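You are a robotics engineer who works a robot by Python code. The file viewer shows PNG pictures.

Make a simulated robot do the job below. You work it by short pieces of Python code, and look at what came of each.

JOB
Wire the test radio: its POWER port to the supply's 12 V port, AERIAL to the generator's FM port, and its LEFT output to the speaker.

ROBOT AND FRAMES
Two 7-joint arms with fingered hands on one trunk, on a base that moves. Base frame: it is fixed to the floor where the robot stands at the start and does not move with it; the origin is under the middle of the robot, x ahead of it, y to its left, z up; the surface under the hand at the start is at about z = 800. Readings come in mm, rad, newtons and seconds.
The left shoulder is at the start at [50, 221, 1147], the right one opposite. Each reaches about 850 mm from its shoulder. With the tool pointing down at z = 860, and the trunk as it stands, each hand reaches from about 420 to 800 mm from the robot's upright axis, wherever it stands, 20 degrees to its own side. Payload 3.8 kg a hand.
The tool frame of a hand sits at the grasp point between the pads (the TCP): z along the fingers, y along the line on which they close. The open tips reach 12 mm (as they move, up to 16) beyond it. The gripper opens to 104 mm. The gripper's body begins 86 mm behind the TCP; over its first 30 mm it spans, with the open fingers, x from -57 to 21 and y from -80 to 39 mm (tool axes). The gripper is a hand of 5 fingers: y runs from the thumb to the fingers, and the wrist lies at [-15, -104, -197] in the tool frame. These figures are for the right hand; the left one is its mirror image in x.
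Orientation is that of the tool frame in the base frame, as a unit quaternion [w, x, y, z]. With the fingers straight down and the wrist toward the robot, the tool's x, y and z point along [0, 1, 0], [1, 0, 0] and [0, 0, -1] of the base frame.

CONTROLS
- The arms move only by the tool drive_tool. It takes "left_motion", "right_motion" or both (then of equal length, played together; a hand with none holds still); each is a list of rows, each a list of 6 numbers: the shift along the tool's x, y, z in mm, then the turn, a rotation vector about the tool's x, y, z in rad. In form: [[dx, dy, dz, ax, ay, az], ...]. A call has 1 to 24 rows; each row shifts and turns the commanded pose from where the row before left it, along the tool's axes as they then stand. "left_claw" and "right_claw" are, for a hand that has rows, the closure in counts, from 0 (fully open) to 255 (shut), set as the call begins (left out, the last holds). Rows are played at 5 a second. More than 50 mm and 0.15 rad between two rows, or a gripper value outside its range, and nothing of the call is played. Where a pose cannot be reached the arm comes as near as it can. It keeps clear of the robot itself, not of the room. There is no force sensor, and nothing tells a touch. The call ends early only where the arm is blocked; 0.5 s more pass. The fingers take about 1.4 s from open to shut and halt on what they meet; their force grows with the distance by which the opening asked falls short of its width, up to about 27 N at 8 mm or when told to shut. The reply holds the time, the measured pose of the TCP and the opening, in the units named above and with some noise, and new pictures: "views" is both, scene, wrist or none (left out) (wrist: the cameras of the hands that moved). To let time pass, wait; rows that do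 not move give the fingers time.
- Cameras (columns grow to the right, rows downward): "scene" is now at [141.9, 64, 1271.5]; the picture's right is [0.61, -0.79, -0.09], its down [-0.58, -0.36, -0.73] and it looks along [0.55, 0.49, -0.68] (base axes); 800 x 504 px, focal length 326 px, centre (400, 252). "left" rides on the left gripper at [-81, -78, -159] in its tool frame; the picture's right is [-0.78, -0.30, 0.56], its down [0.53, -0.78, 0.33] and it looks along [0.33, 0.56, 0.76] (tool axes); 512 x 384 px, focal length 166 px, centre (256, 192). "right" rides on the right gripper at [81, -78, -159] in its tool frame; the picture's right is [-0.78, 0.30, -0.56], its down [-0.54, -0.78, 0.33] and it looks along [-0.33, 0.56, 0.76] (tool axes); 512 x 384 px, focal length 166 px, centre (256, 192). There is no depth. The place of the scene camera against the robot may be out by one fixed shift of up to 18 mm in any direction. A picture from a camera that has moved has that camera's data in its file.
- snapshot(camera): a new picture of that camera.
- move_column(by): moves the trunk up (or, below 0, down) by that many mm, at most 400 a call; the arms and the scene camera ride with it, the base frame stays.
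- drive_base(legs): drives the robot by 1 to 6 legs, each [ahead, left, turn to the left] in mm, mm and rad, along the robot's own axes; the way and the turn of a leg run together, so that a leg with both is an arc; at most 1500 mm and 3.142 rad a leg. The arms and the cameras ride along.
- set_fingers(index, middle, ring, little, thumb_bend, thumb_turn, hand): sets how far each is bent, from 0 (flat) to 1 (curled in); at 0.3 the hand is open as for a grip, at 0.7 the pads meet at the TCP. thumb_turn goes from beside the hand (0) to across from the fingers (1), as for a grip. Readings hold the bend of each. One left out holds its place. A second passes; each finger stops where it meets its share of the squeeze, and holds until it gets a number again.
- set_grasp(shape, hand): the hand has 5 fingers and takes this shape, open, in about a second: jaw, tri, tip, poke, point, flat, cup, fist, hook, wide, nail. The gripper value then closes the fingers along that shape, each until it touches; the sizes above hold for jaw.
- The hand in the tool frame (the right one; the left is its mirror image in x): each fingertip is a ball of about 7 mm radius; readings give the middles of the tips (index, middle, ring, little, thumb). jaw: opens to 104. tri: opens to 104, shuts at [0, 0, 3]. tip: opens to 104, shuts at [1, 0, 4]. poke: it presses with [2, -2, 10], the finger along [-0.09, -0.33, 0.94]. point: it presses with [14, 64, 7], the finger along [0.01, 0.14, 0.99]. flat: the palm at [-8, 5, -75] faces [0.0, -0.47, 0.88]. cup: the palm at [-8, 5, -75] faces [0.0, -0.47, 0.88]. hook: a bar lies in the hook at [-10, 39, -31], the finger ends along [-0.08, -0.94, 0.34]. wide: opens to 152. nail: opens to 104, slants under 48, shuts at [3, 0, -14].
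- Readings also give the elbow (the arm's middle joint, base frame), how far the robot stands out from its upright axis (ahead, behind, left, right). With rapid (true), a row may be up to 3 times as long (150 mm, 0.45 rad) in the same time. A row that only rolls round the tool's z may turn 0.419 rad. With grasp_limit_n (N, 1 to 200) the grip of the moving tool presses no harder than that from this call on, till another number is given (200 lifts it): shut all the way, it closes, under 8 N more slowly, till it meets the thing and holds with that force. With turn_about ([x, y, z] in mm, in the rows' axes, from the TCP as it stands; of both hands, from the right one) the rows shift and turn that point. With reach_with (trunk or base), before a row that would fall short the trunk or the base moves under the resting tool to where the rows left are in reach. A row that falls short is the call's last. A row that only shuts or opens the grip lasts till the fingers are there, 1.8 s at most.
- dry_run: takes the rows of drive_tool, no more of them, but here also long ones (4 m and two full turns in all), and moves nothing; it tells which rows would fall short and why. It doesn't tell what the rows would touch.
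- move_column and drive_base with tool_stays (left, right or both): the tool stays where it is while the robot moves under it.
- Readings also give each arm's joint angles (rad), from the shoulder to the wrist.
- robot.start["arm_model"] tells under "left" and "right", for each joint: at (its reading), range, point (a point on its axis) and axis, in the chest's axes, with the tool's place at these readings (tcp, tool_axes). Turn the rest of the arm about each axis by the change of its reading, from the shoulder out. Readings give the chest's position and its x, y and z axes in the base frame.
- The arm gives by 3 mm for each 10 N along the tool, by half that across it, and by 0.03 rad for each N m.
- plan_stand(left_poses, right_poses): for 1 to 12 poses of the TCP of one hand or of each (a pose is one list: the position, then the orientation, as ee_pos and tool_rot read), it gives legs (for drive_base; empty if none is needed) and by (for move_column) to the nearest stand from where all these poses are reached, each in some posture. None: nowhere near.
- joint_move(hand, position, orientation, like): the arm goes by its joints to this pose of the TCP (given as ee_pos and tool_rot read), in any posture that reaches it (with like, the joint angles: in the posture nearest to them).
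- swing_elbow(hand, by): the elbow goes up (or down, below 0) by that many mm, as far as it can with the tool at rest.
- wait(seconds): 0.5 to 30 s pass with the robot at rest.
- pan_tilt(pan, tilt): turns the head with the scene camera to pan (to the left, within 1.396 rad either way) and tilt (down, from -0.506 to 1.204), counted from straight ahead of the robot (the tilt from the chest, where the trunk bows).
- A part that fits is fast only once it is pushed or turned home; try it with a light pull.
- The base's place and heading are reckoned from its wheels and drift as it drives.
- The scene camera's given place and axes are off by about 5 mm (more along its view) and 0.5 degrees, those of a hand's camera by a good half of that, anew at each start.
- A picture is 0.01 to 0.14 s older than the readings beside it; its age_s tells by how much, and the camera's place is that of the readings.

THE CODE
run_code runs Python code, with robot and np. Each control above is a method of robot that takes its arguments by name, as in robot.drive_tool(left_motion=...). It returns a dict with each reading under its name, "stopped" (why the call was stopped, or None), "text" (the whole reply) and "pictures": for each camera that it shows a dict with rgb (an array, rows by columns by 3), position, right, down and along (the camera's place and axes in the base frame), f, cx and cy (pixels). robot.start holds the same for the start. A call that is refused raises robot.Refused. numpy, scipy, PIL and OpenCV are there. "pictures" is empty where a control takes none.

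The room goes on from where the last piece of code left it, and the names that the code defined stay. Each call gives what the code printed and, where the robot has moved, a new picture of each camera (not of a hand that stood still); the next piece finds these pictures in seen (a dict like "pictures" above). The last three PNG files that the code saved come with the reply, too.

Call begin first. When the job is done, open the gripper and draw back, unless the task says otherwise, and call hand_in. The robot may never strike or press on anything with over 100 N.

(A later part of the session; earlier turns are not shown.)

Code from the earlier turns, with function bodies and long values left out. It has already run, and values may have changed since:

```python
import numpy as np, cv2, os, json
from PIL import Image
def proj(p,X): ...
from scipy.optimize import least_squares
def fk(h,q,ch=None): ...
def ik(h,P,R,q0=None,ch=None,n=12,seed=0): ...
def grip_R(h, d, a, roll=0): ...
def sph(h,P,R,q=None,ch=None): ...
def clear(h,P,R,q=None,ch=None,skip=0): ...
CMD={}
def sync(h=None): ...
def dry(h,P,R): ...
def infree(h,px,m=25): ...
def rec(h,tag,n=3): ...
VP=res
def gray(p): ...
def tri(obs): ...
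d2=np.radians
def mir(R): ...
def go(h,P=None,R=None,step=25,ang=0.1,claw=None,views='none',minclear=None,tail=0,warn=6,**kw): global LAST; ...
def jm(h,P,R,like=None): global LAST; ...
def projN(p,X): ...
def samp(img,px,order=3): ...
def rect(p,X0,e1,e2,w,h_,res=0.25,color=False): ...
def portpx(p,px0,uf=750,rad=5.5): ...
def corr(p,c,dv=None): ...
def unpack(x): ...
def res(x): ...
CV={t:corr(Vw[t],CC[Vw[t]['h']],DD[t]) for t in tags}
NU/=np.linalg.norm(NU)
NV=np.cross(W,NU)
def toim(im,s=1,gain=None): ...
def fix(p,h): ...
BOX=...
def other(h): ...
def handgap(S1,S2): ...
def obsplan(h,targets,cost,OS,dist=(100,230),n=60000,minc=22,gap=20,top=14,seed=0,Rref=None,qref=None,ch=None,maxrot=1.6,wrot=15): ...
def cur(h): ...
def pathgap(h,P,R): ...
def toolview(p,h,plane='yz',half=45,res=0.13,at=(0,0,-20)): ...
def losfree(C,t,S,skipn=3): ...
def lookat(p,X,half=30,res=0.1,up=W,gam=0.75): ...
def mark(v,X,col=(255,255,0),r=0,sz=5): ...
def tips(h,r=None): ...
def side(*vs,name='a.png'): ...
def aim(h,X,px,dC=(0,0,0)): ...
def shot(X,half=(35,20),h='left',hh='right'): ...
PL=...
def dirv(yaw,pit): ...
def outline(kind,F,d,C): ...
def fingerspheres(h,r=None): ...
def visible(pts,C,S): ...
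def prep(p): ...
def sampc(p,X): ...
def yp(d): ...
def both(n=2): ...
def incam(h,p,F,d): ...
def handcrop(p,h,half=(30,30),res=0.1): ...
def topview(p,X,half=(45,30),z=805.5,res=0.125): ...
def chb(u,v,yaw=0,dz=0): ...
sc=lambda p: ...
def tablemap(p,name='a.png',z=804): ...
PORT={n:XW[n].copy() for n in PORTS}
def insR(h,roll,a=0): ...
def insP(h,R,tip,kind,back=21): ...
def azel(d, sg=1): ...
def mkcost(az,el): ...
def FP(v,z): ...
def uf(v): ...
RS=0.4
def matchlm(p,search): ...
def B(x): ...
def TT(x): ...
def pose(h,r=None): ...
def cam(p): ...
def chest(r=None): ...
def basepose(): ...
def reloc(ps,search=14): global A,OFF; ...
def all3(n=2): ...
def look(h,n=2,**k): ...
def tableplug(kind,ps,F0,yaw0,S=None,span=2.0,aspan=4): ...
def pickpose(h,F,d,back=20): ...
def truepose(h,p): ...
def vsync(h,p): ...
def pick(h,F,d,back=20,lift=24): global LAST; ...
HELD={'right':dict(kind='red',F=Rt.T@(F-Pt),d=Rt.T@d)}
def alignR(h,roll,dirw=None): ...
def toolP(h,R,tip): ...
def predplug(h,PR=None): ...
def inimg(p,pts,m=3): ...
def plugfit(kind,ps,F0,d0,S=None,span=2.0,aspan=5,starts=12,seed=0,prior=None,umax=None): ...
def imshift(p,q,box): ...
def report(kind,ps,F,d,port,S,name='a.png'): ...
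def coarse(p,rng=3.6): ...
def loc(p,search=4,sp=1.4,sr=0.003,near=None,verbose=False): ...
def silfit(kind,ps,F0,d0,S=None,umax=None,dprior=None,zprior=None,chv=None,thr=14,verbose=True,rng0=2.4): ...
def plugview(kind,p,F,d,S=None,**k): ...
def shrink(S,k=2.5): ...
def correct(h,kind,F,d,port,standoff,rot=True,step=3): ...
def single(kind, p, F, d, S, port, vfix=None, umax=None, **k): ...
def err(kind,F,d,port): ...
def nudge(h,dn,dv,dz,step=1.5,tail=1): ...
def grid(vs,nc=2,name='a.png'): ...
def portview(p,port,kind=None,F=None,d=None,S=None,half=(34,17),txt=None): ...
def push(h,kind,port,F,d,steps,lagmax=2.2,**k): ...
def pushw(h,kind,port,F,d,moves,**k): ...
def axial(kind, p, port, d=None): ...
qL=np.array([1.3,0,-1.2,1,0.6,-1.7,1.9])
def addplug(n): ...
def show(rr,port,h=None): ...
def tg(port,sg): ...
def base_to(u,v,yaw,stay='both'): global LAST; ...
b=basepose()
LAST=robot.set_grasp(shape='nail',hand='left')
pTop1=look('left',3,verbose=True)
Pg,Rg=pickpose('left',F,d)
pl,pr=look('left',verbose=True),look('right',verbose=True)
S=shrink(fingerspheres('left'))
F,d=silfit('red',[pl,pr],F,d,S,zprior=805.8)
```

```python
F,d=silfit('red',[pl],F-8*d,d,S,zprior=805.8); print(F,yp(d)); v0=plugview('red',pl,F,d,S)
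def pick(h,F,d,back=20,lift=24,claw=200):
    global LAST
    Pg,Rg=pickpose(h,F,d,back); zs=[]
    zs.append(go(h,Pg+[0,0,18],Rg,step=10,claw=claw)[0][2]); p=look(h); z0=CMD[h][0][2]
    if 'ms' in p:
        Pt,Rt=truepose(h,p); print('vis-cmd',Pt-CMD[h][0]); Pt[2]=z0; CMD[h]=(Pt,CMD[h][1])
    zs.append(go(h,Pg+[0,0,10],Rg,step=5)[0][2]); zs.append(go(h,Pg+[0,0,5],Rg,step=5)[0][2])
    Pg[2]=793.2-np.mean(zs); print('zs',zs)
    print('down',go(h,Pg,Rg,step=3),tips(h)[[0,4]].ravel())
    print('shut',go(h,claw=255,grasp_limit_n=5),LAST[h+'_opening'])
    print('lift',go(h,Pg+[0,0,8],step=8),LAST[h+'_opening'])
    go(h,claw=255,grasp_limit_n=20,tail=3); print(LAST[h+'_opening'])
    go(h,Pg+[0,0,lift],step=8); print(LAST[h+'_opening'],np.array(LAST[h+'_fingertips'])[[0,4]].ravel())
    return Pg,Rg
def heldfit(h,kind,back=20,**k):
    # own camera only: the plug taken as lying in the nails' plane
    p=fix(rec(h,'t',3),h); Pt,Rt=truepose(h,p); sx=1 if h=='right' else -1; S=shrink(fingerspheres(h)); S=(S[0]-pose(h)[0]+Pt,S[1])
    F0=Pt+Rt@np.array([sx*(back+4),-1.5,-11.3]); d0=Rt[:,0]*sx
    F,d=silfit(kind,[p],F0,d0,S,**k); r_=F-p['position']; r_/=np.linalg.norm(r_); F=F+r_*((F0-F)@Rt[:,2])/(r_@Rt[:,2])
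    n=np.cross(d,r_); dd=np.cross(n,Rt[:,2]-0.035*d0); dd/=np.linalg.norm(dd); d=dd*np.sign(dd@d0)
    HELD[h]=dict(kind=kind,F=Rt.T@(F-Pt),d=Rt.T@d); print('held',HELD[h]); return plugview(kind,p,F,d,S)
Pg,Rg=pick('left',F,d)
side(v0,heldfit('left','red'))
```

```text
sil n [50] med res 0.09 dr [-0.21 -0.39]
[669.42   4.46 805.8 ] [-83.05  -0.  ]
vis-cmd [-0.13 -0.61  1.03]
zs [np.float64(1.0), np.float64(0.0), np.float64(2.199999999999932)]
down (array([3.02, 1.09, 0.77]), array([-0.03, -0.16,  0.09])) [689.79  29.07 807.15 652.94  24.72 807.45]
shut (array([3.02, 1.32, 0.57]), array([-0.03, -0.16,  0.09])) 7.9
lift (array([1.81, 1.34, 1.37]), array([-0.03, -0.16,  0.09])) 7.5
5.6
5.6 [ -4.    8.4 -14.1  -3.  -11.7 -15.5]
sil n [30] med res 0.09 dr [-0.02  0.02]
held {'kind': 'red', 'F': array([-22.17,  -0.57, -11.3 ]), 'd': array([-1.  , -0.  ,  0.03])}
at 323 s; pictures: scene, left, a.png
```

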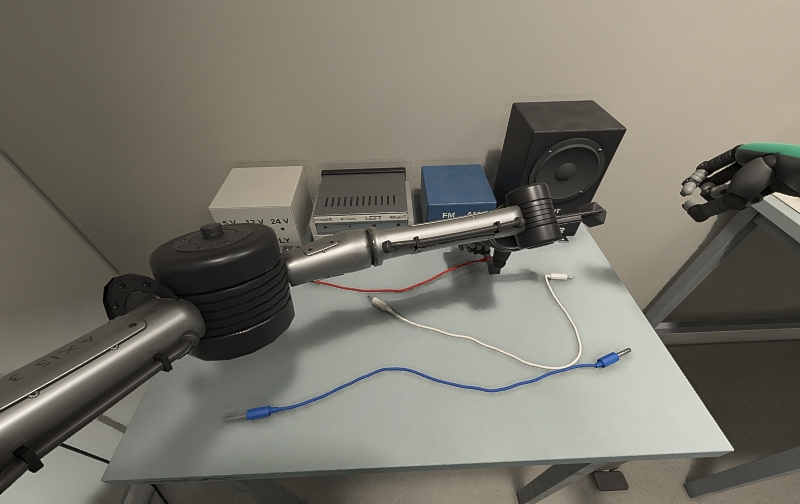

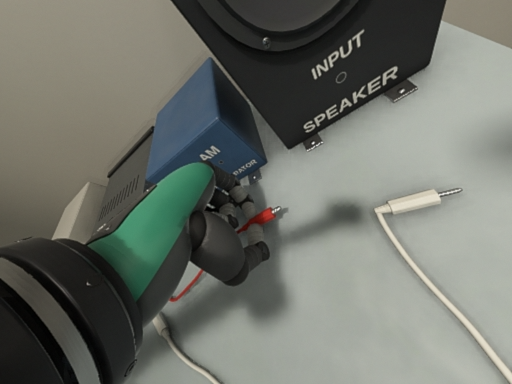

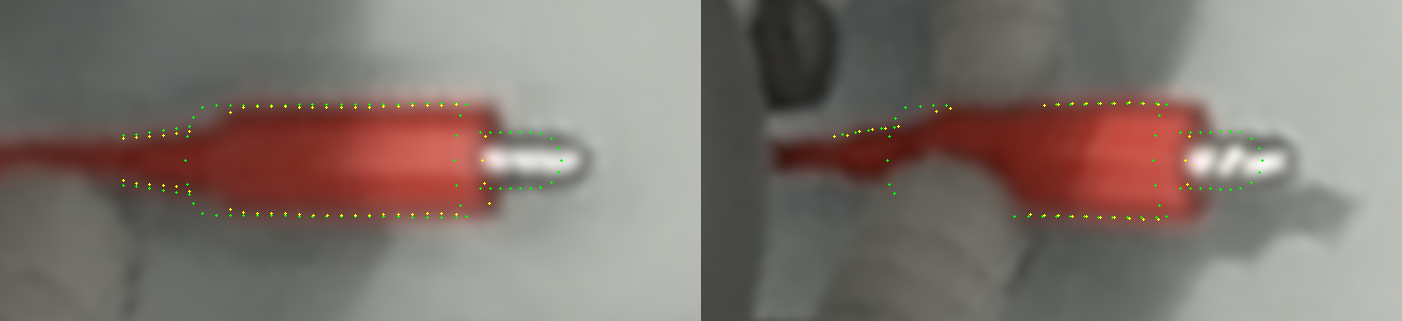

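```python
HELD['left']['F']=HELD['left']['F']+3.3*HELD['left']['d']
import inspect
print(go('left',(650,100,940),step=12,minclear=10)); 
print(go('left',(600,300,1010),grip_R('left',dirv(d2(-45),0),0,d2(-20)),step=12,ang=0.06,minclear=20),LAST['left_opening'],LAST['left_joint angles'])
R=alignR('left',30); P=toolP('left',R,PORT['pw']-45*NU)
print(go('left',P+[-25,30,90],R,step=12,ang=0.06,minclear=20),LAST['left_opening'],LAST['left_joint angles'])
print(go('left',P,R,step=10,minclear=15),LAST['left_opening'],LAST['left_joint angles'],TT(LAST['left_elbow']))
```

```text
(array([ 2.85,  0.49, -0.8 ]), array([-0.03, -0.16,  0.09]))
(array([2.74, 0.14, 1.  ]), array([ 0.11, -0.47, -0.17])) 5.4 [1.861, 0.791, -1.475, 1.904, 1.454, -1.852, 1.998]
(array([ 3.68, -0.08, -1.53]), array([-0.22, -0.12, -0.4 ])) 5.3 [1.67, 0.911, -1.491, 1.766, 1.463, -1.702, 2.567]
(array([ 5.  ,  0.77, -1.53]), array([-0.22, -0.12, -0.4 ])) 4.8 [1.539, 0.754, -1.569, 1.574, 1.351, -1.534, 2.553] [ 451.33  581.73 1107.6 ]
at 337 s; pictures: scene, left
```

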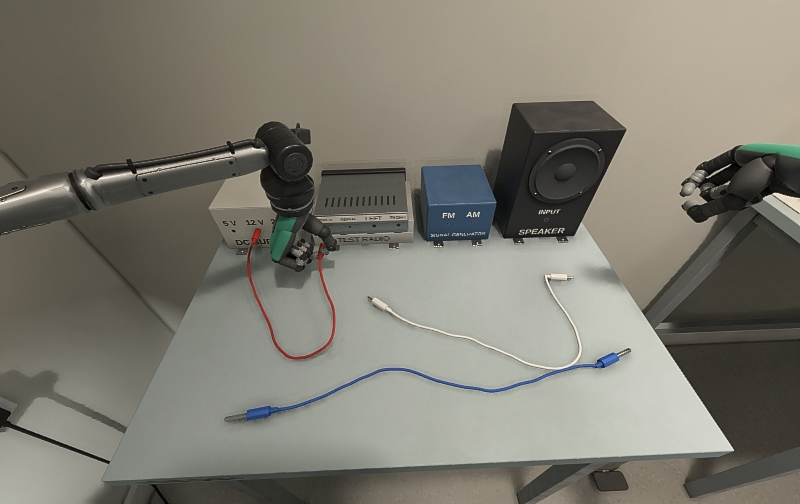

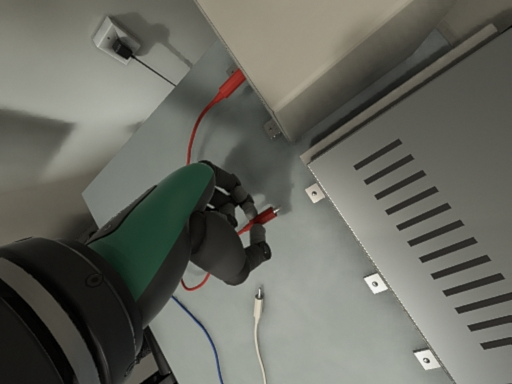

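```python
srcs=[loc(CV[t]) for t in ('v5','v6','v7','r5','r6','v2','v1')]+[pTop1]
def toprect(p,u,v,z,hu,hv,res=RS): return rect(p,(u,v,z),-NV,-NU,hv,hu,res)[0].astype(np.float32)
ref=toprect(pTop1,795,254,881,25,60)
res_=[]
for p in srcs:
    I=toprect(p,795,290,881,24,30); T_=toprect(pTop1,795,290,881,20,26); Sx=cv2.matchTemplate(I,T_,cv2.TM_CCOEFF_NORMED); i,j=np.unravel_index(Sx.argmax(),Sx.shape)
    i=np.clip(i,1,Sx.shape[0]-2); j=np.clip(j,1,Sx.shape[1]-2)
    di=0.5*(Sx[i-1,j]-Sx[i+1,j])/(Sx[i-1,j]-2*Sx[i,j]+Sx[i+1,j]); dj=0.5*(Sx[i,j-1]-Sx[i,j+1])/(Sx[i,j-1]-2*Sx[i,j]+Sx[i,j+1])
    r_=np.array([795,290,881.])-p['position']; sl=r_[:2]/-r_[2]
    res_.append([-(i+di-10)*RS,-(j+dj-10)*RS,sl[0],sl[1],Sx.max()]); print(p['tag'],np.array(res_[-1]))
res_=np.array([r_ for r_ in res_ if r_[4]>0.8 and abs(r_[2])<2]); n=len(res_)
Am=np.zeros((2*n,3)); Am[:n,0]=1; Am[n:,1]=1; Am[:n,2]=res_[:,2]; Am[n:,2]=res_[:,3]
sol=np.linalg.lstsq(Am,np.r_[res_[:,0],res_[:,1]],rcond=None)[0]; print(sol,Am@sol-np.r_[res_[:,0],res_[:,1]])
Image.fromarray(toim(toprect(pTop1,795,254,881,45,100,0.2))).save('a.png')
OS=[cur('left'),sph('left',CMD['left'][0]+54*NU,CMD['left'][1],LAST['left_joint angles'])]
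Rbelow=mir(VP[1][2]) 
qb=np.array([0.96,0.29,-0.96,1.22,-0.11,0.55,0.23]); Rbelow=fk('right',qb,chb(130,220,d2(-8)))[1]
rA=obsplan('right',tg('pw',1),mkcost(-52,10),OS,Rref=Rbelow,qref=qb,maxrot=0.8,wrot=4,n=200000,dist=(90,240),minc=18); show(rA,'pw')
```

```text
v5 [ 0.29 -0.02  1.2  -0.21  0.97]
v6 [ 0.08 -0.02  1.39 -0.67  0.99]
v7 [ 0.18 -0.17  1.11 -0.81  0.98]
r5 [ 9.99 -0.22  1.47  1.7   0.34]
r6 [0.2  0.11 1.25 0.75 0.99]
v2 [0.07 0.14 2.69 0.96 0.98]
v1 [ 0.88 -0.13  2.88 -0.16  0.95]
t [-0.    0.    0.99  0.24  1.  ]
[-0.02  0.    0.14] [-0.14  0.1  -0.04 -0.04  0.12 -0.01 -0.07  0.06 -0.01  0.03]
cost 44 P [841. 258. 940.] z [ 0.91  0.26 -0.31] cam [660. 201. 882.] px [130. 130.] rot 0.34 [ 1.09  0.08 -1.03  0.92 -0.02  0.29  0.03]
cost 53 P [817. 234. 955.] z [ 0.88  0.41 -0.21] cam [644. 174. 880.] px [ 99. 159.] rot 0.18 [ 1.02  0.16 -0.98  0.97  0.07  0.51  0.09]
cost 53 P [796. 252. 974.] z [ 0.87  0.48 -0.07] cam [639. 182. 874.] px [ 86. 189.] rot 0.11 [ 1.01  0.14 -0.99  0.96  0.09  0.67 -0.  ]
cost 53 P [830. 234. 958.] z [ 0.94  0.22 -0.27] cam [647. 195. 893.] px [ 93. 127.] rot 0.36 [ 0.96  0.12 -0.89  1.1  -0.03  0.21 -0.04]
[(array([-53.,  11.]), 159, ''), (array([-54.,   9.]), 189, ''), (array([-51.,   7.]), 185, ''), (array([-50.,  14.]), 173, '')]
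at 337 s; pictures: a.png
```

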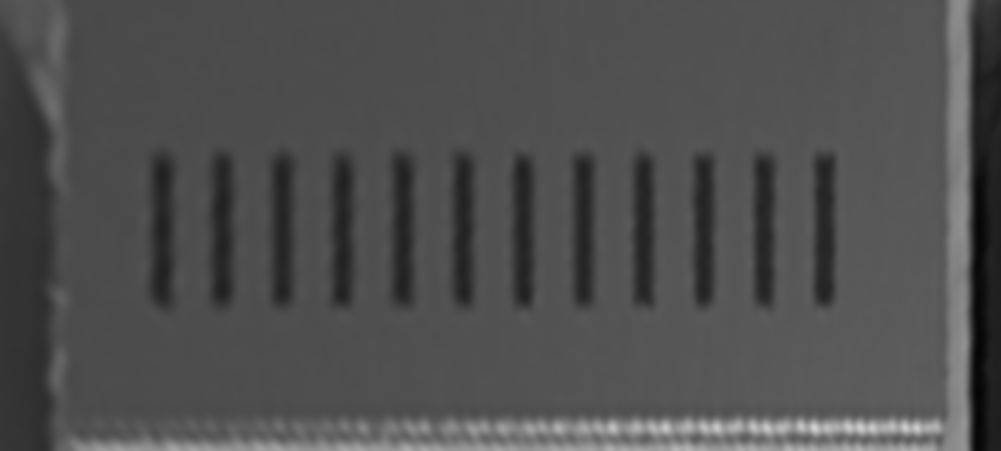

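```python
LMT=[]
for vv in (315.8,291.7,267.6,243.5,219.4,195.3):
    for uu in (779,809):
        X=np.array([uu+0.0122*(vv-254),vv,881.1]); LMT.append((X,12.,8.,rect(pTop1,X,-NV,-NU,12,8,RS)[0].astype(np.float32)))
def matchtop(p,search):
    out=[]; g=gray(p); k=int(search/RS); sr=k*RS
    for X,hw,hh,T_ in LMT:
        if (X-p['position'])@p['along']<30 or not inimg(p,np.array([X+a*hw*NV+b*hh*NU for a in(-1,1) for b in(-1,1)]),1).all(): continue
        a=np.arange(-hw-sr,hw+sr+1e-6,RS); b=np.arange(-hh-sr,hh+sr+1e-6,RS)
        I=samp(g,projN(p,X-a[None,:,None]*NV-b[:,None,None]*NU),order=1).astype(np.float32)
        Sx=cv2.matchTemplate(I,T_,cv2.TM_CCOEFF_NORMED); i,j=np.unravel_index(Sx.argmax(),Sx.shape)
        if not(0<i<Sx.shape[0]-1 and 0<j<Sx.shape[1]-1) or Sx[i,j]<0.8: continue
        di=0.5*(Sx[i-1,j]-Sx[i+1,j])/(Sx[i-1,j]-2*Sx[i,j]+Sx[i+1,j]); dj=0.5*(Sx[i,j-1]-Sx[i,j+1])/(Sx[i,j-1]-2*Sx[i,j]+Sx[i,j+1])
        out.append((X,proj(p,X-NV*(j-k+dj)*RS-NU*(i-k+di)*RS),float(Sx[i,j]),None))
    return out
def loctop(p,verbose=False,sp=1.6,sr=0.003):
    q=p
    for it in range(2):
        ms=matchtop(q,5.2 if it==0 else 2.0)
        if len(ms)<2: print('no top landmarks'); return p
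        def fr(x):
            c=corr(p,np.zeros(6),x); r_=np.concatenate([(proj(c,X)-px)/0.3 for X,px,s,_ in ms]); return np.r_[np.sign(r_)*np.sqrt(np.log1p(r_**2/2)*2),x[:3]/sp,x[3:]/sr]
        x0=least_squares(lambda x: np.r_[np.concatenate([(proj(corr(p,np.zeros(6),x),X)-px)/0.3 for X,px,s,_ in ms]),x[:3]/sp,x[3:]/sr],np.zeros(6),loss='soft_l1',x_scale=[1,1,1,.003,.003,.003]).x
        o=least_squares(fr,x0,x_scale=[1,1,1,.003,.003,.003]); q=corr(p,np.zeros(6),o.x)
    if verbose: print('top n=%d'%len(ms),'d',o.x[:3],np.degrees(o.x[3:]),'res px %.2f'%np.median([np.linalg.norm(proj(q,X)-px) for X,px,s,nm in ms]))
    q['ms']=ms; return q
def looktop(h,n=2,**k): return loctop(fix(rec(h,'t',n),h),**k)
pl=looktop('left',3,verbose=True)
OA=(rA[0][1],rA[0][2])
Pm=np.array([660,60,1060.]); print(pathgap('right',Pm,OA[1])); print(dry('right',Pm,OA[1]))
```

```text
top n=9 d [ 0.97 -1.25 -1.1 ] [ 0.11 -0.07 -0.17] res px 0.08
(np.float64(173.7436090887161), 83.8)
every row is in reach
right fingertips at the last pose, as now bent (base frame): [[557.0, 343.0, 1075.0], [548.0, 303.0, 1078.0], [552.0, 289.0, 1091.0], [555.0, 281.0, 1100.0], [569.0, 316.0, 1051.0]]
at 337 s; pictures: scene
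```

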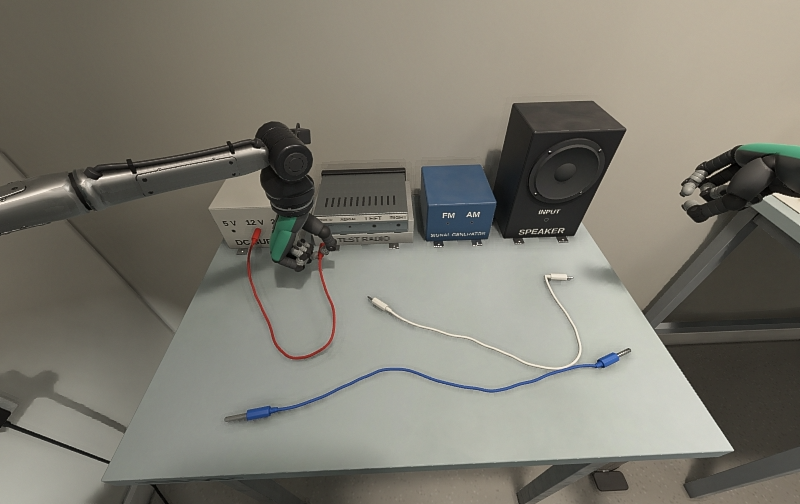

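```python
print(go('right',Pm,OA[1],minclear=30,claw=215),LAST['right_joint angles'])
P2=OA[0]+[-30,-40,45]; print(pathgap('right',P2,OA[1])); print(go('right',P2,minclear=20,step=20))
print(pathgap('right',*OA)); print(go('right',*OA,minclear=15,step=10),LAST['right_joint angles'],TT(LAST['right_elbow']))
_outline0=outline
def outline(kind,F,d,C): return _outline0(kind,F,d,C)
src=inspect.getsource(silfit) if False else None
pA=look('right',3,verbose=True,near=PORT['pw']); pl=looktop('left',3,verbose=True)
Pt,Rt=truepose('left',pl); F,d=predplug('left',(Pt,Rt)); S=shrink(fingerspheres('left')); S=(S[0]-pose('left')[0]+Pt,S[1])
print(err('red',F,d,'pw'))
F,d=silfit('red',[pA,pl],F,d,S); print(err('red',F,d,'pw'),yp(d))
side(plugview('red',pA,F,d,S),plugview('red',pl,F,d,S))
```

```text
(array([ 0.61, -0.65, -0.5 ]), array([-0.07,  0.03, -0.11])) [0.656, 0.969, -0.59, 2.061, -1.11, 0.173, 1.445]
(np.float64(44.409234984090475), 63.0)
(array([ 2.2 ,  1.02, -1.35]), array([ 0.08,  0.01, -0.15]))
(np.float64(25.6389611790284), 18.7)
(array([ 0.55, -1.09, -1.05]), array([ 0.08,  0.01, -0.15])) [0.908, -0.106, -0.543, 0.902, -1.051, 0.414, 0.586] [355.38  17.12 954.3 ]
loc n=11 d [ 1.2  -1.2   0.82] [0.   0.   0.07] res px 0.13
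top n=8 d [-0.27 -0.88 -0.88] [ 0.09 -0.03 -0.16] res px 0.22
[-40.45  -0.42  -0.79]
sil n [22, 36] med res 0.04 dr [ 0.13  0.   -0.42  0.01]
[-39.83  -0.83   1.07] [-0.77 -1.47]
at 346 s; pictures: scene, right, a.png
```

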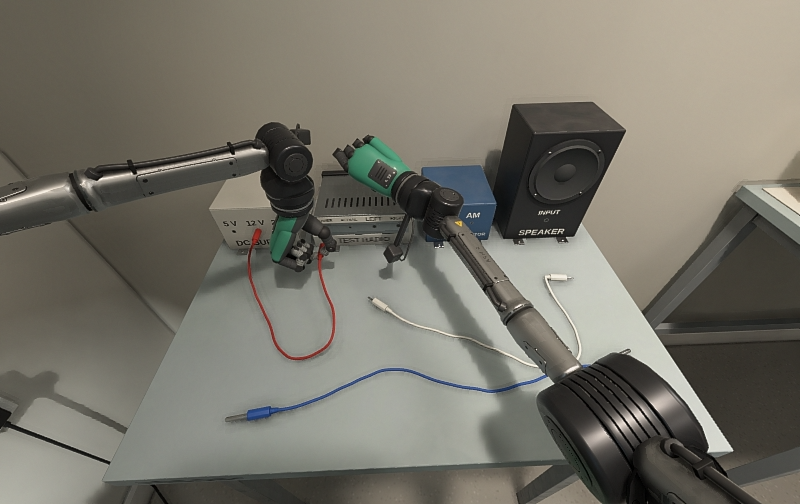

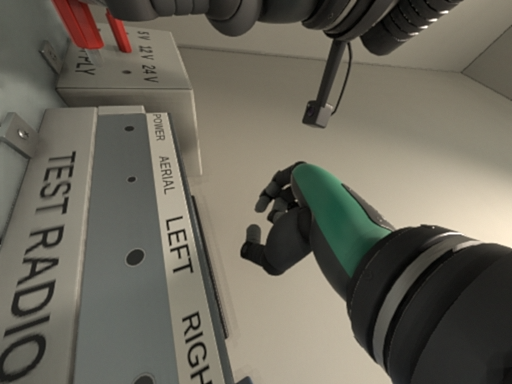

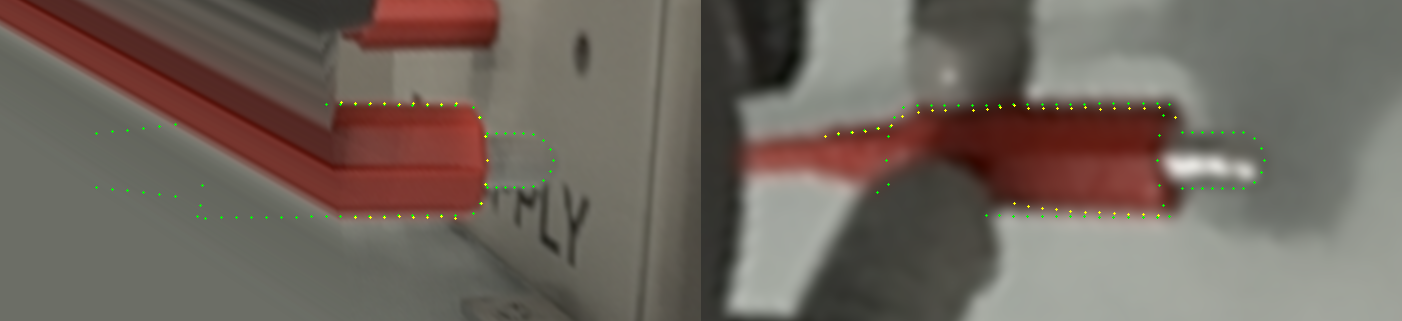

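```python
def stereo(h,kind,port,F,d,vb=False,n=2,**k):
    oh=other(h); pA=look(oh,n,near=PORT[port],verbose=vb); po=looktop(h,n,verbose=vb)
    Pt,Rt=truepose(h,po); S=shrink(fingerspheres(h)); S=(S[0]-pose(h)[0]+Pt,S[1])
    # hide what the device's top edge covers in the own camera
    C=po['position']; ztop=BOX[DEV[port]][1][2]-4; hid=PORT[port][0]-max(0,(C[0]-PORT[port][0]))*(ztop-846)/(C[2]-ztop)-2
    po['umax']=hid; pA['umax']=PORT[port][0]+0.5
    F,d=silfit(kind,[pA,po],F,d,S,verbose=vb,**k); return F,d,pA,po,S
DEV=dict(v12='sup',pw='rad',ae='rad',le='rad',fm='gen',sp='spk')
_inimg0=inimg
def inimg(p,pts,m=3):
    ok=_inimg0(p,pts,m)
    if 'umax' in p and len(pts)>20 and np.ptp(pts[:,0])>20: ok&=pts[:,0]<p['umax']
    return ok
vs=[]
for so in (16,8,3):
    F,d=correct('left','red',F,d,'pw',so,rot=(so==16),step=5)
    F,d,pA,po,S=stereo('left','red','pw',F,d,vb=True); print(so,err('red',F,d,'pw'),yp(d))
    vs+=[portview(pA,'pw','red',F,d,S),plugview('red',po,F,d,S,half=(34,17))]
grid(vs)
```

```text
loc n=7 d [ 1.46 -1.42  0.96] [-0.03  0.01 -0.04] res px 0.11
top n=9 d [-0.19 -1.12  0.1 ] [ 0.11 -0.02 -0.17] res px 0.13
sil n [38, 33] med res 0.12 dr [ 0.23  0.15 -0.34 -0.09]
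16 [-19.02  -0.48  -0.63] [-0.55  0.13]
loc n=7 d [ 1.42 -1.41  1.01] [-0.08  0.   -0.05] res px 0.10
top n=10 d [-1.28 -1.03  0.38] [ 0.09 -0.   -0.08] res px 0.21
sil n [43, 34] med res 0.12 dr [ 0.33  0.29 -0.38 -0.17]
8 [-7.63 -0.33 -0.1 ] [-0.84 -0.45]
loc n=7 d [ 1.53 -1.47  0.76] [-0.06  0.   -0.04] res px 0.13
top n=10 d [ 0.08 -1.43 -1.03] [ 0.1  -0.03 -0.13] res px 0.20
sil n [42, 34] med res 0.10 dr [ 0.43  0.28 -0.34 -0.01]
3 [-2.19 -0.09 -0.29] [-0.66 -0.35]
at 349 s; pictures: scene, left, a.png
```

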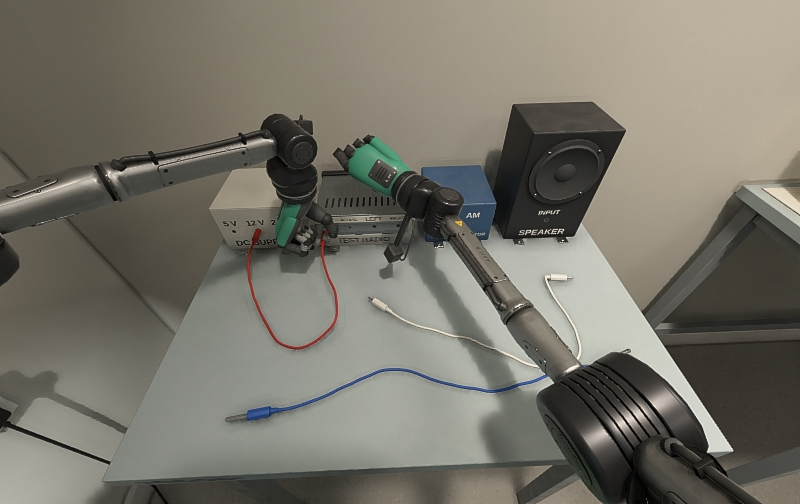

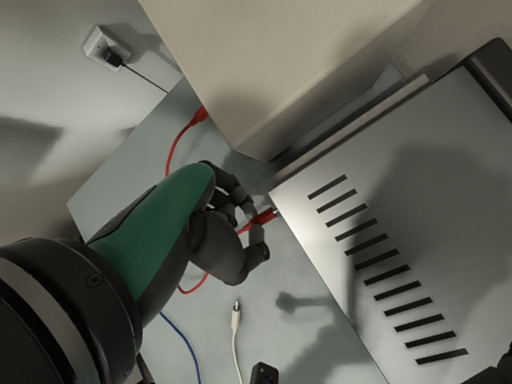

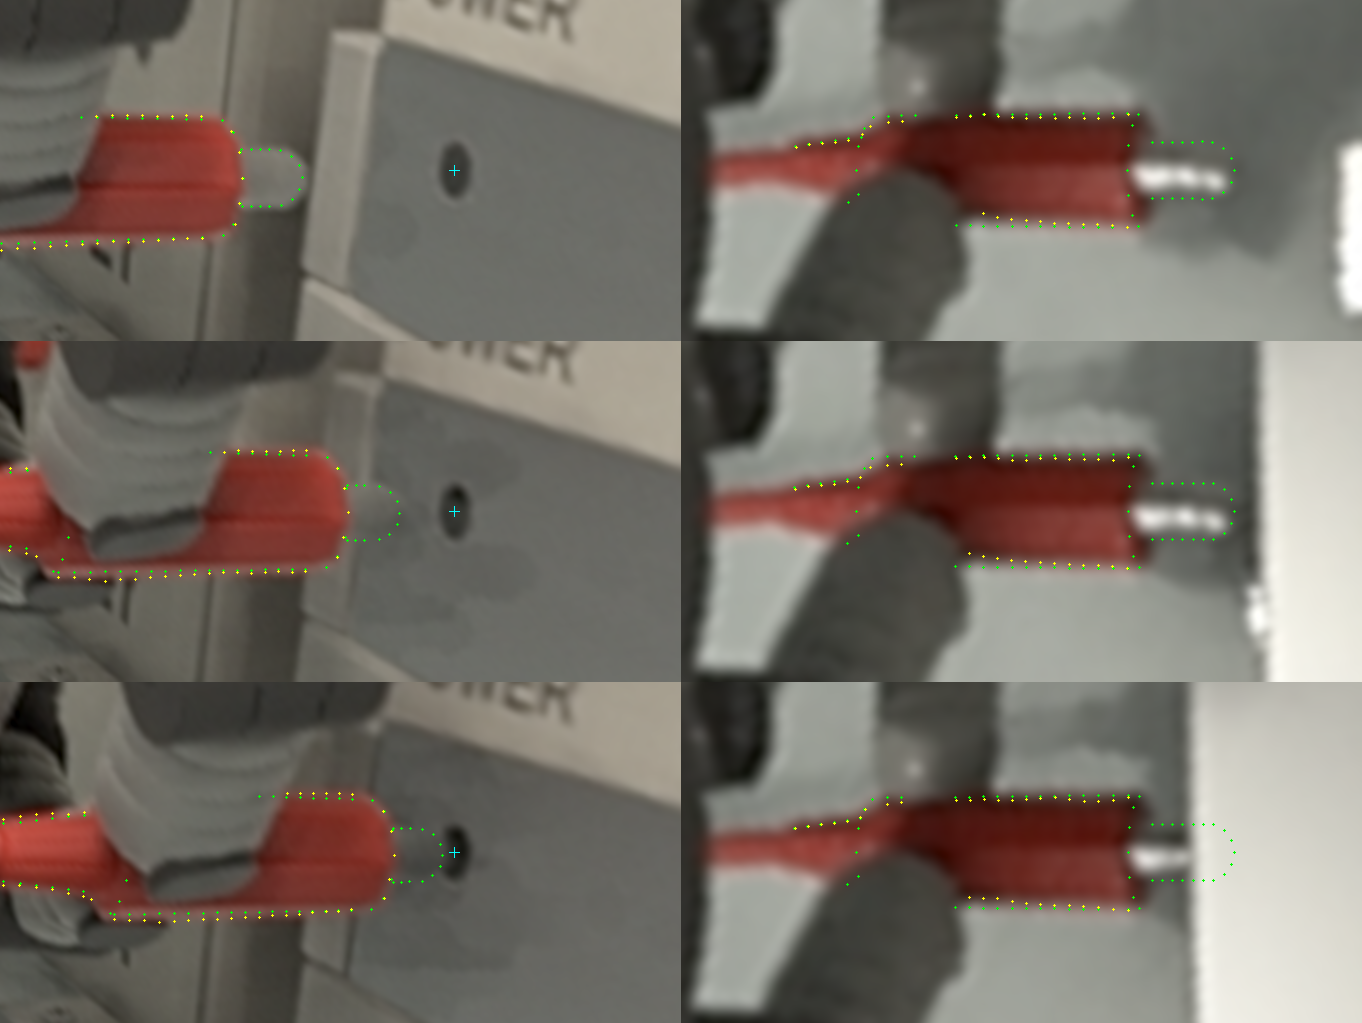

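```python
def drive_in(h,kind,port,F,d,steps,lag=0.,lagmax=8,gain=0.7,meas=None,**k):
    vs=[]; full=PL[kind]['pin']; meas=meas or stereo
    for dn in steps:
        e=err(kind,F,d,port); g=F-20*d-PORT[port]; gv,gz=g@NV,g[2]
        if e[0]<1: gv,gz=e[1],e[2]
        cv_,cz=np.clip(-gain*gv,-1,1),np.clip(-gain*gz,-1,1)
        D,ee=nudge(h,dn,cv_,cz,step=2.5,tail=2)
        F,d,pA,po,S=meas(h,kind,port,F+0.6*dn*NU*(lag<3),d,**k); e1=err(kind,F,d,port); lag+=dn-(e1[0]-e[0])
        print('step %.1f corr %.1f %.1f'%(dn,cv_,cz),'tip',e1,yp(d),'lag %.1f'%lag,'read',ee,LAST[h+'_opening'])
        vs.append(portview(pA,port,kind,F,d,S,txt='%.1f'%e1[0]))
        if lag>lagmax or e1[0]>full-0.9: break
    grid(vs[-6:]); return F,d,lag
go('left',claw=255,grasp_limit_n=27,tail=1)
F,d,lag=drive_in('left','red','pw',F,d,[2]*12)
```

```text
step 2.0 corr 0.1 0.2 tip [ 0.15  0.1  -0.2 ] [-0.87 -0.51] lag -0.3 read [ 3.82  0.31 -0.3 ] 5.3
step 2.0 corr -0.1 0.1 tip [ 1.53  0.17 -0.35] [-1.28 -1.82] lag 0.3 read [ 3.8   0.13 -0.04] 5.3
step 2.0 corr -0.3 -0.4 tip [ 2.38  0.4  -0.24] [-1.38 -0.84] lag 1.4 read [ 1.73 -0.6  -0.74] 5.3
step 2.0 corr -0.5 -0.1 tip [ 2.87  0.35 -0.2 ] [-0.93 -1.2 ] lag 2.9 read [ 0.53  0.9  -0.32] 5.3
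step 2.0 corr -0.3 -0.3 tip [ 4.01  0.28 -0.17] [-0.21  0.12] lag 3.8 read [ 1.19  0.1  -0.93] 5.3
step 2.0 corr -0.0 0.2 tip [ 4.78  0.41 -0.3 ] [-0.29 -0.44] lag 5.0 read [-1.3   0.04 -0.69] 5.2
step 2.0 corr -0.1 0.1 tip [ 7.46  0.98 -0.23] [1.1  0.78] lag 4.3 read [-0.69 -0.37 -0.85] 5.3
step 2.0 corr -0.1 0.4 tip [ 9.96  0.85 -0.28] [0.56 0.08] lag 3.8 read [-0.37 -0.07 -0.08] 5.3
at 355 s; pictures: scene, left, a.png
```

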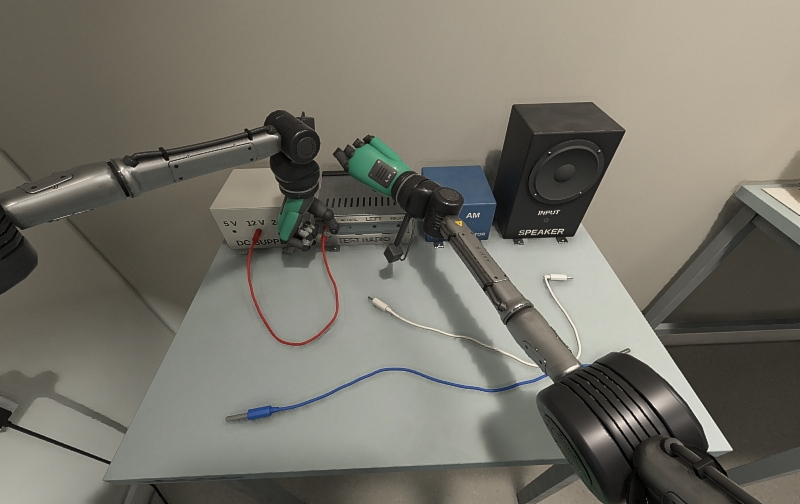

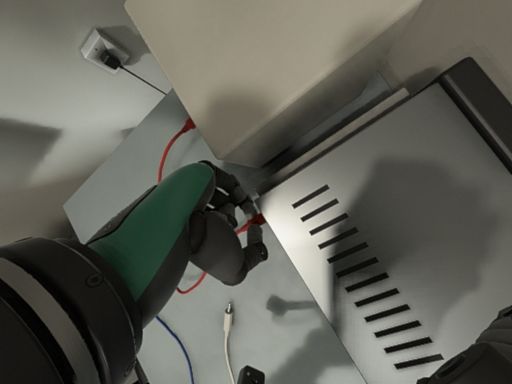

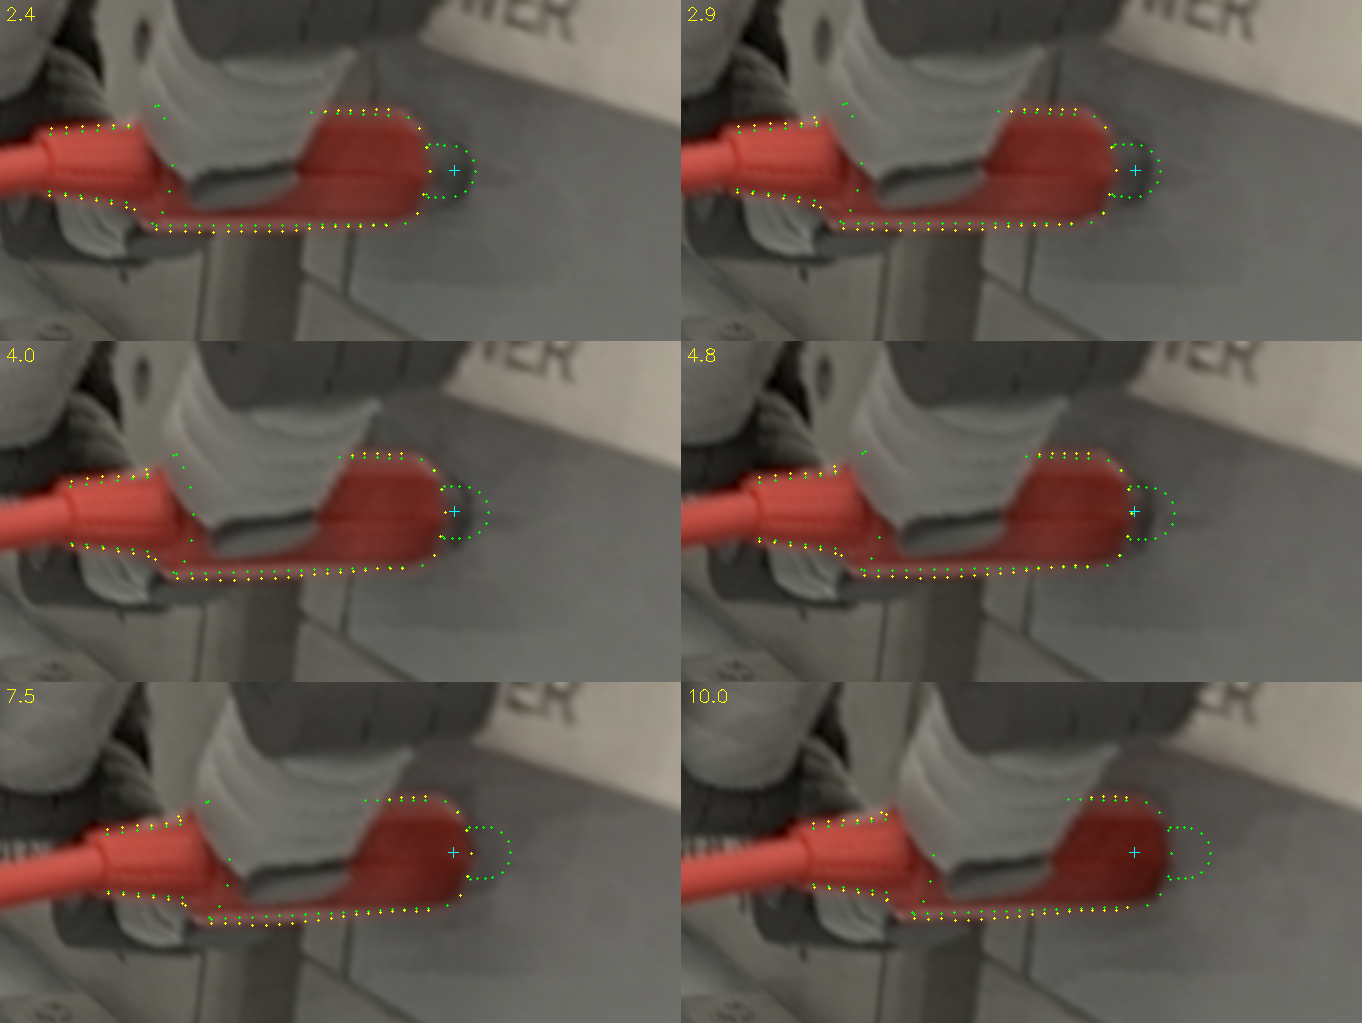

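```python
def seat(h,kind,port,moves,release=True,claw=200):
    vs=[]; oh=other(h)
    for m in moves:
        D,ee=nudge(h,m,0,0,step=2,tail=2); p=look(oh,2,near=PORT[port]); vs.append(portview(p,port,txt=str(m))); print(m,ee,LAST[h+'_opening'])
    if release:
        go(h,claw=claw,tail=3); print(LAST[h+'_opening']); p=look(oh,2,near=PORT[port]); vs.append(portview(p,port,txt='open'))
    for v in vs:
        for s in (0,-38): 
            u_,v_=proj(v,PORT[port]+s*NU); cv2.line(v['rgb'],(int(u_),260),(int(u_),215),(0,255,0),1)
    grid(vs)
seat('left','red','pw',[2.5,-6,-2,6,-4])
```

```text
2.5 [-2.46 -0.12  0.22] 5.3
-6 [ 3.13  0.11 -1.28] 5.3
-2 [ 4.51 -0.28 -0.38] 5.3
6 [-1.2   1.09 -1.88] 5.5
-4 [ 2.53  0.95 -1.58] 5.5
22.8
at 363 s; pictures: scene, left, a.png
```

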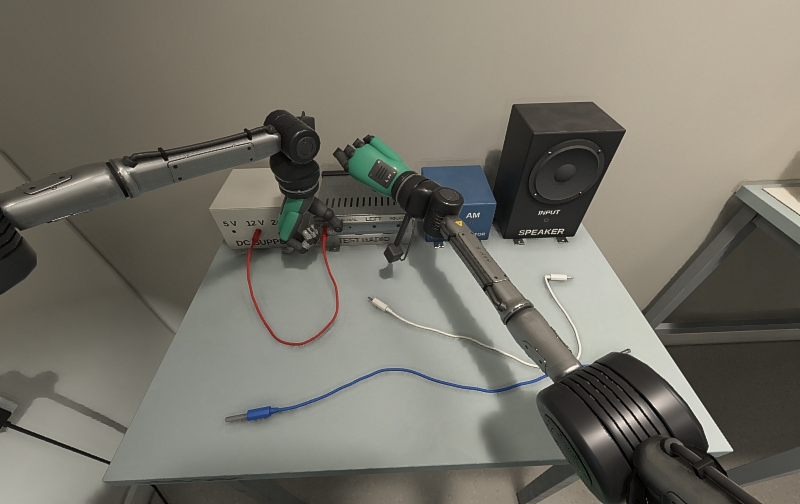

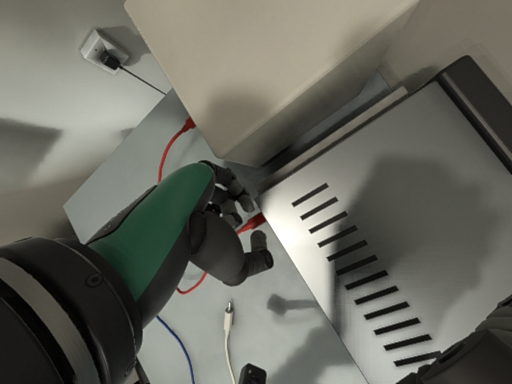

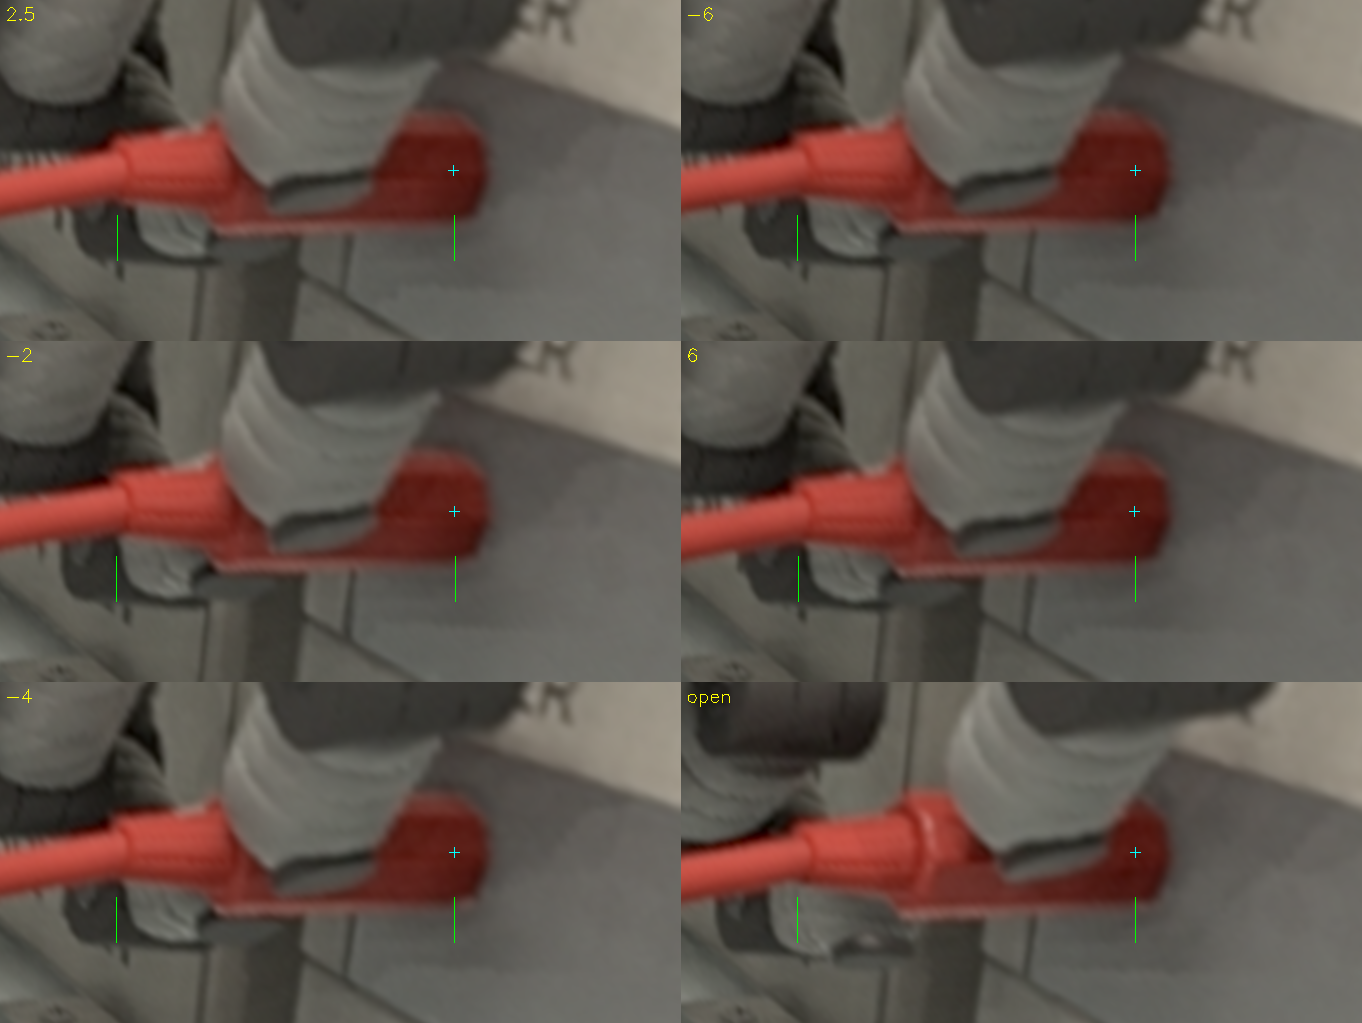

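```python
P,R=CMD['left']
print(go('left',P-35*R[:,2]-5*NU,step=6)); print(go('left',CMD['left'][0]+[-60,30,60],step=15))
addplug('pw')
pA=look('right',3,verbose=True,near=PORT['pw']); pl=looktop('left',3,verbose=True)
F,d=silfit('red',[pA,pl],PORT['pw'],NU,None,umax=755); print(err('red',F,d,'pw'),yp(d))
grid([portview(pA,'pw','red',F,d,None),portview(pA,'pw')])
print(go('right',OA[0]+[-40,-40,50],minclear=15,step=15)); print(go('right',(660,60,1060),minclear=20))
print(go('right',(600,100,940),grip_R('right',dirv(d2(55),0),0),minclear=20),LAST['right_joint angles'])
ch=chb(115,265,d2(12)); R=insR('right',32); P=insP('right',R,PORT['ae'],'white'); o=ik('right',P,R,q0=qL,ch=ch)[0]; print(o,clear('right',P,R,o[2],ch),clear('right',P+14*NU,R,o[2],ch))
OS=[sph('right',P+14*NU,R,o[2],ch),sph('right',P-40*NU,R,o[2],ch)]
RbelowL=mir(OA[1])
for az,el in ((62,24),(38,8)):
    rr=obsplan('left',tg('ae',-1),mkcost(az,el),OS,ch=ch,Rref=RbelowL,qref=qb,maxrot=0.9,wrot=4,n=200000,dist=(90,240),minc=18); show(rr,'ae')
```

```text
(array([ 3.46,  1.02, -0.44]), array([-0.41, -0.11, -0.2 ]))
(array([ 2.13, -0.76,  1.16]), array([-0.28, -0.03, -0.21]))
loc n=11 d [ 1.71 -1.89 -0.63] [0.05 0.03 0.05] res px 0.17
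top n=8 d [-0.55 -1.29  0.22] [ 0.   -0.01 -0.1 ] res px 0.28
sil n [54, 55] med res 0.08 dr [ 0.15 -0.05 -0.53 -0.4 ]
[ 8.81 -0.38  0.41] [-0.06  0.29]
(array([-0.86,  1.04, -0.15]), array([ 0.18,  0.11, -0.2 ]))
(array([ 1.12,  1.1 , -0.6 ]), array([ 0.09, -0.05, -0.15]))
(array([ 1.16, -0.36, -1.1 ]), array([-0.05, -0.25, -0.29])) [1.208, 0.415, -1.093, 1.937, 0.497, -2.014, 1.513]
(np.float64(0.044984908909317924), np.float64(0.33860999923769075), array([ 1.38,  0.46, -1.29,  1.26,  1.2 , -1.67,  2.54]), array([ 489.59,   12.96, 1064.3 ])) (12.6, 'plug_pw', 15) (-1.3, 'rad', 5)
cost 59 P [844. 339. 968.] z [ 0.81 -0.48 -0.34] cam [690. 435. 922.] px [427. 132.] rot 0.26 [ 1.34  0.08 -1.18  0.49 -0.22  0.88  0.48]
cost 61 P [817. 352. 983.] z [ 0.83 -0.5  -0.25] cam [667. 445. 918.] px [431. 150.] rot 0.27 [ 1.22  0.26 -1.11  0.82 -0.19  0.8   0.4 ]
cost 63 P [820. 363. 976.] z [ 0.85 -0.42 -0.31] cam [665. 456. 924.] px [405. 132.] rot 0.24 [ 1.25  0.32 -1.15  0.91 -0.28  0.69  0.46]
cost 64 P [822. 396. 975.] z [ 0.9  -0.25 -0.35] cam [651. 461. 930.] px [403.  99.] rot 0.14 [ 1.22  0.45 -1.18  1.13 -0.27  0.4   0.48]
[(array([68., 23.]), 184, ''), (array([63., 19.]), 200, ''), (array([64., 20.]), 212, ''), (array([61., 21.]), 225, '')]
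cost 57 P [768. 400. 963.] z [ 0.97  0.17 -0.16] cam [598. 389. 885.] px [388.  91.] rot 0.47 [ 0.59  0.26 -0.63  1.59 -0.51 -0.07 -0.03]
cost 59 P [779. 382. 973.] z [ 0.99 -0.09 -0.09] cam [617. 405. 881.] px [415. 120.] rot 0.29 [ 0.73  0.33 -0.72  1.4  -0.17  0.29 -0.13]
cost 60 P [753. 378. 971.] z [ 0.99 -0.11 -0.01] cam [600. 405. 867.] px [405. 138.] rot 0.35 [ 0.65  0.34 -0.69  1.46 -0.15  0.37 -0.23]
cost 61 P [747. 413. 939.] z [ 0.95 -0.03 -0.31] cam [567. 423. 885.] px [366. 132.] rot 0.25 [ 0.67  0.5  -0.77  1.62 -0.21  0.03  0.12]
[(array([36., 10.]), 194, ''), (array([43.,  9.]), 189, ''), (array([40.,  4.]), 201, ''), (array([38.,  8.]), 239, '')]
at 375 s; pictures: scene, right, left, a.png
```

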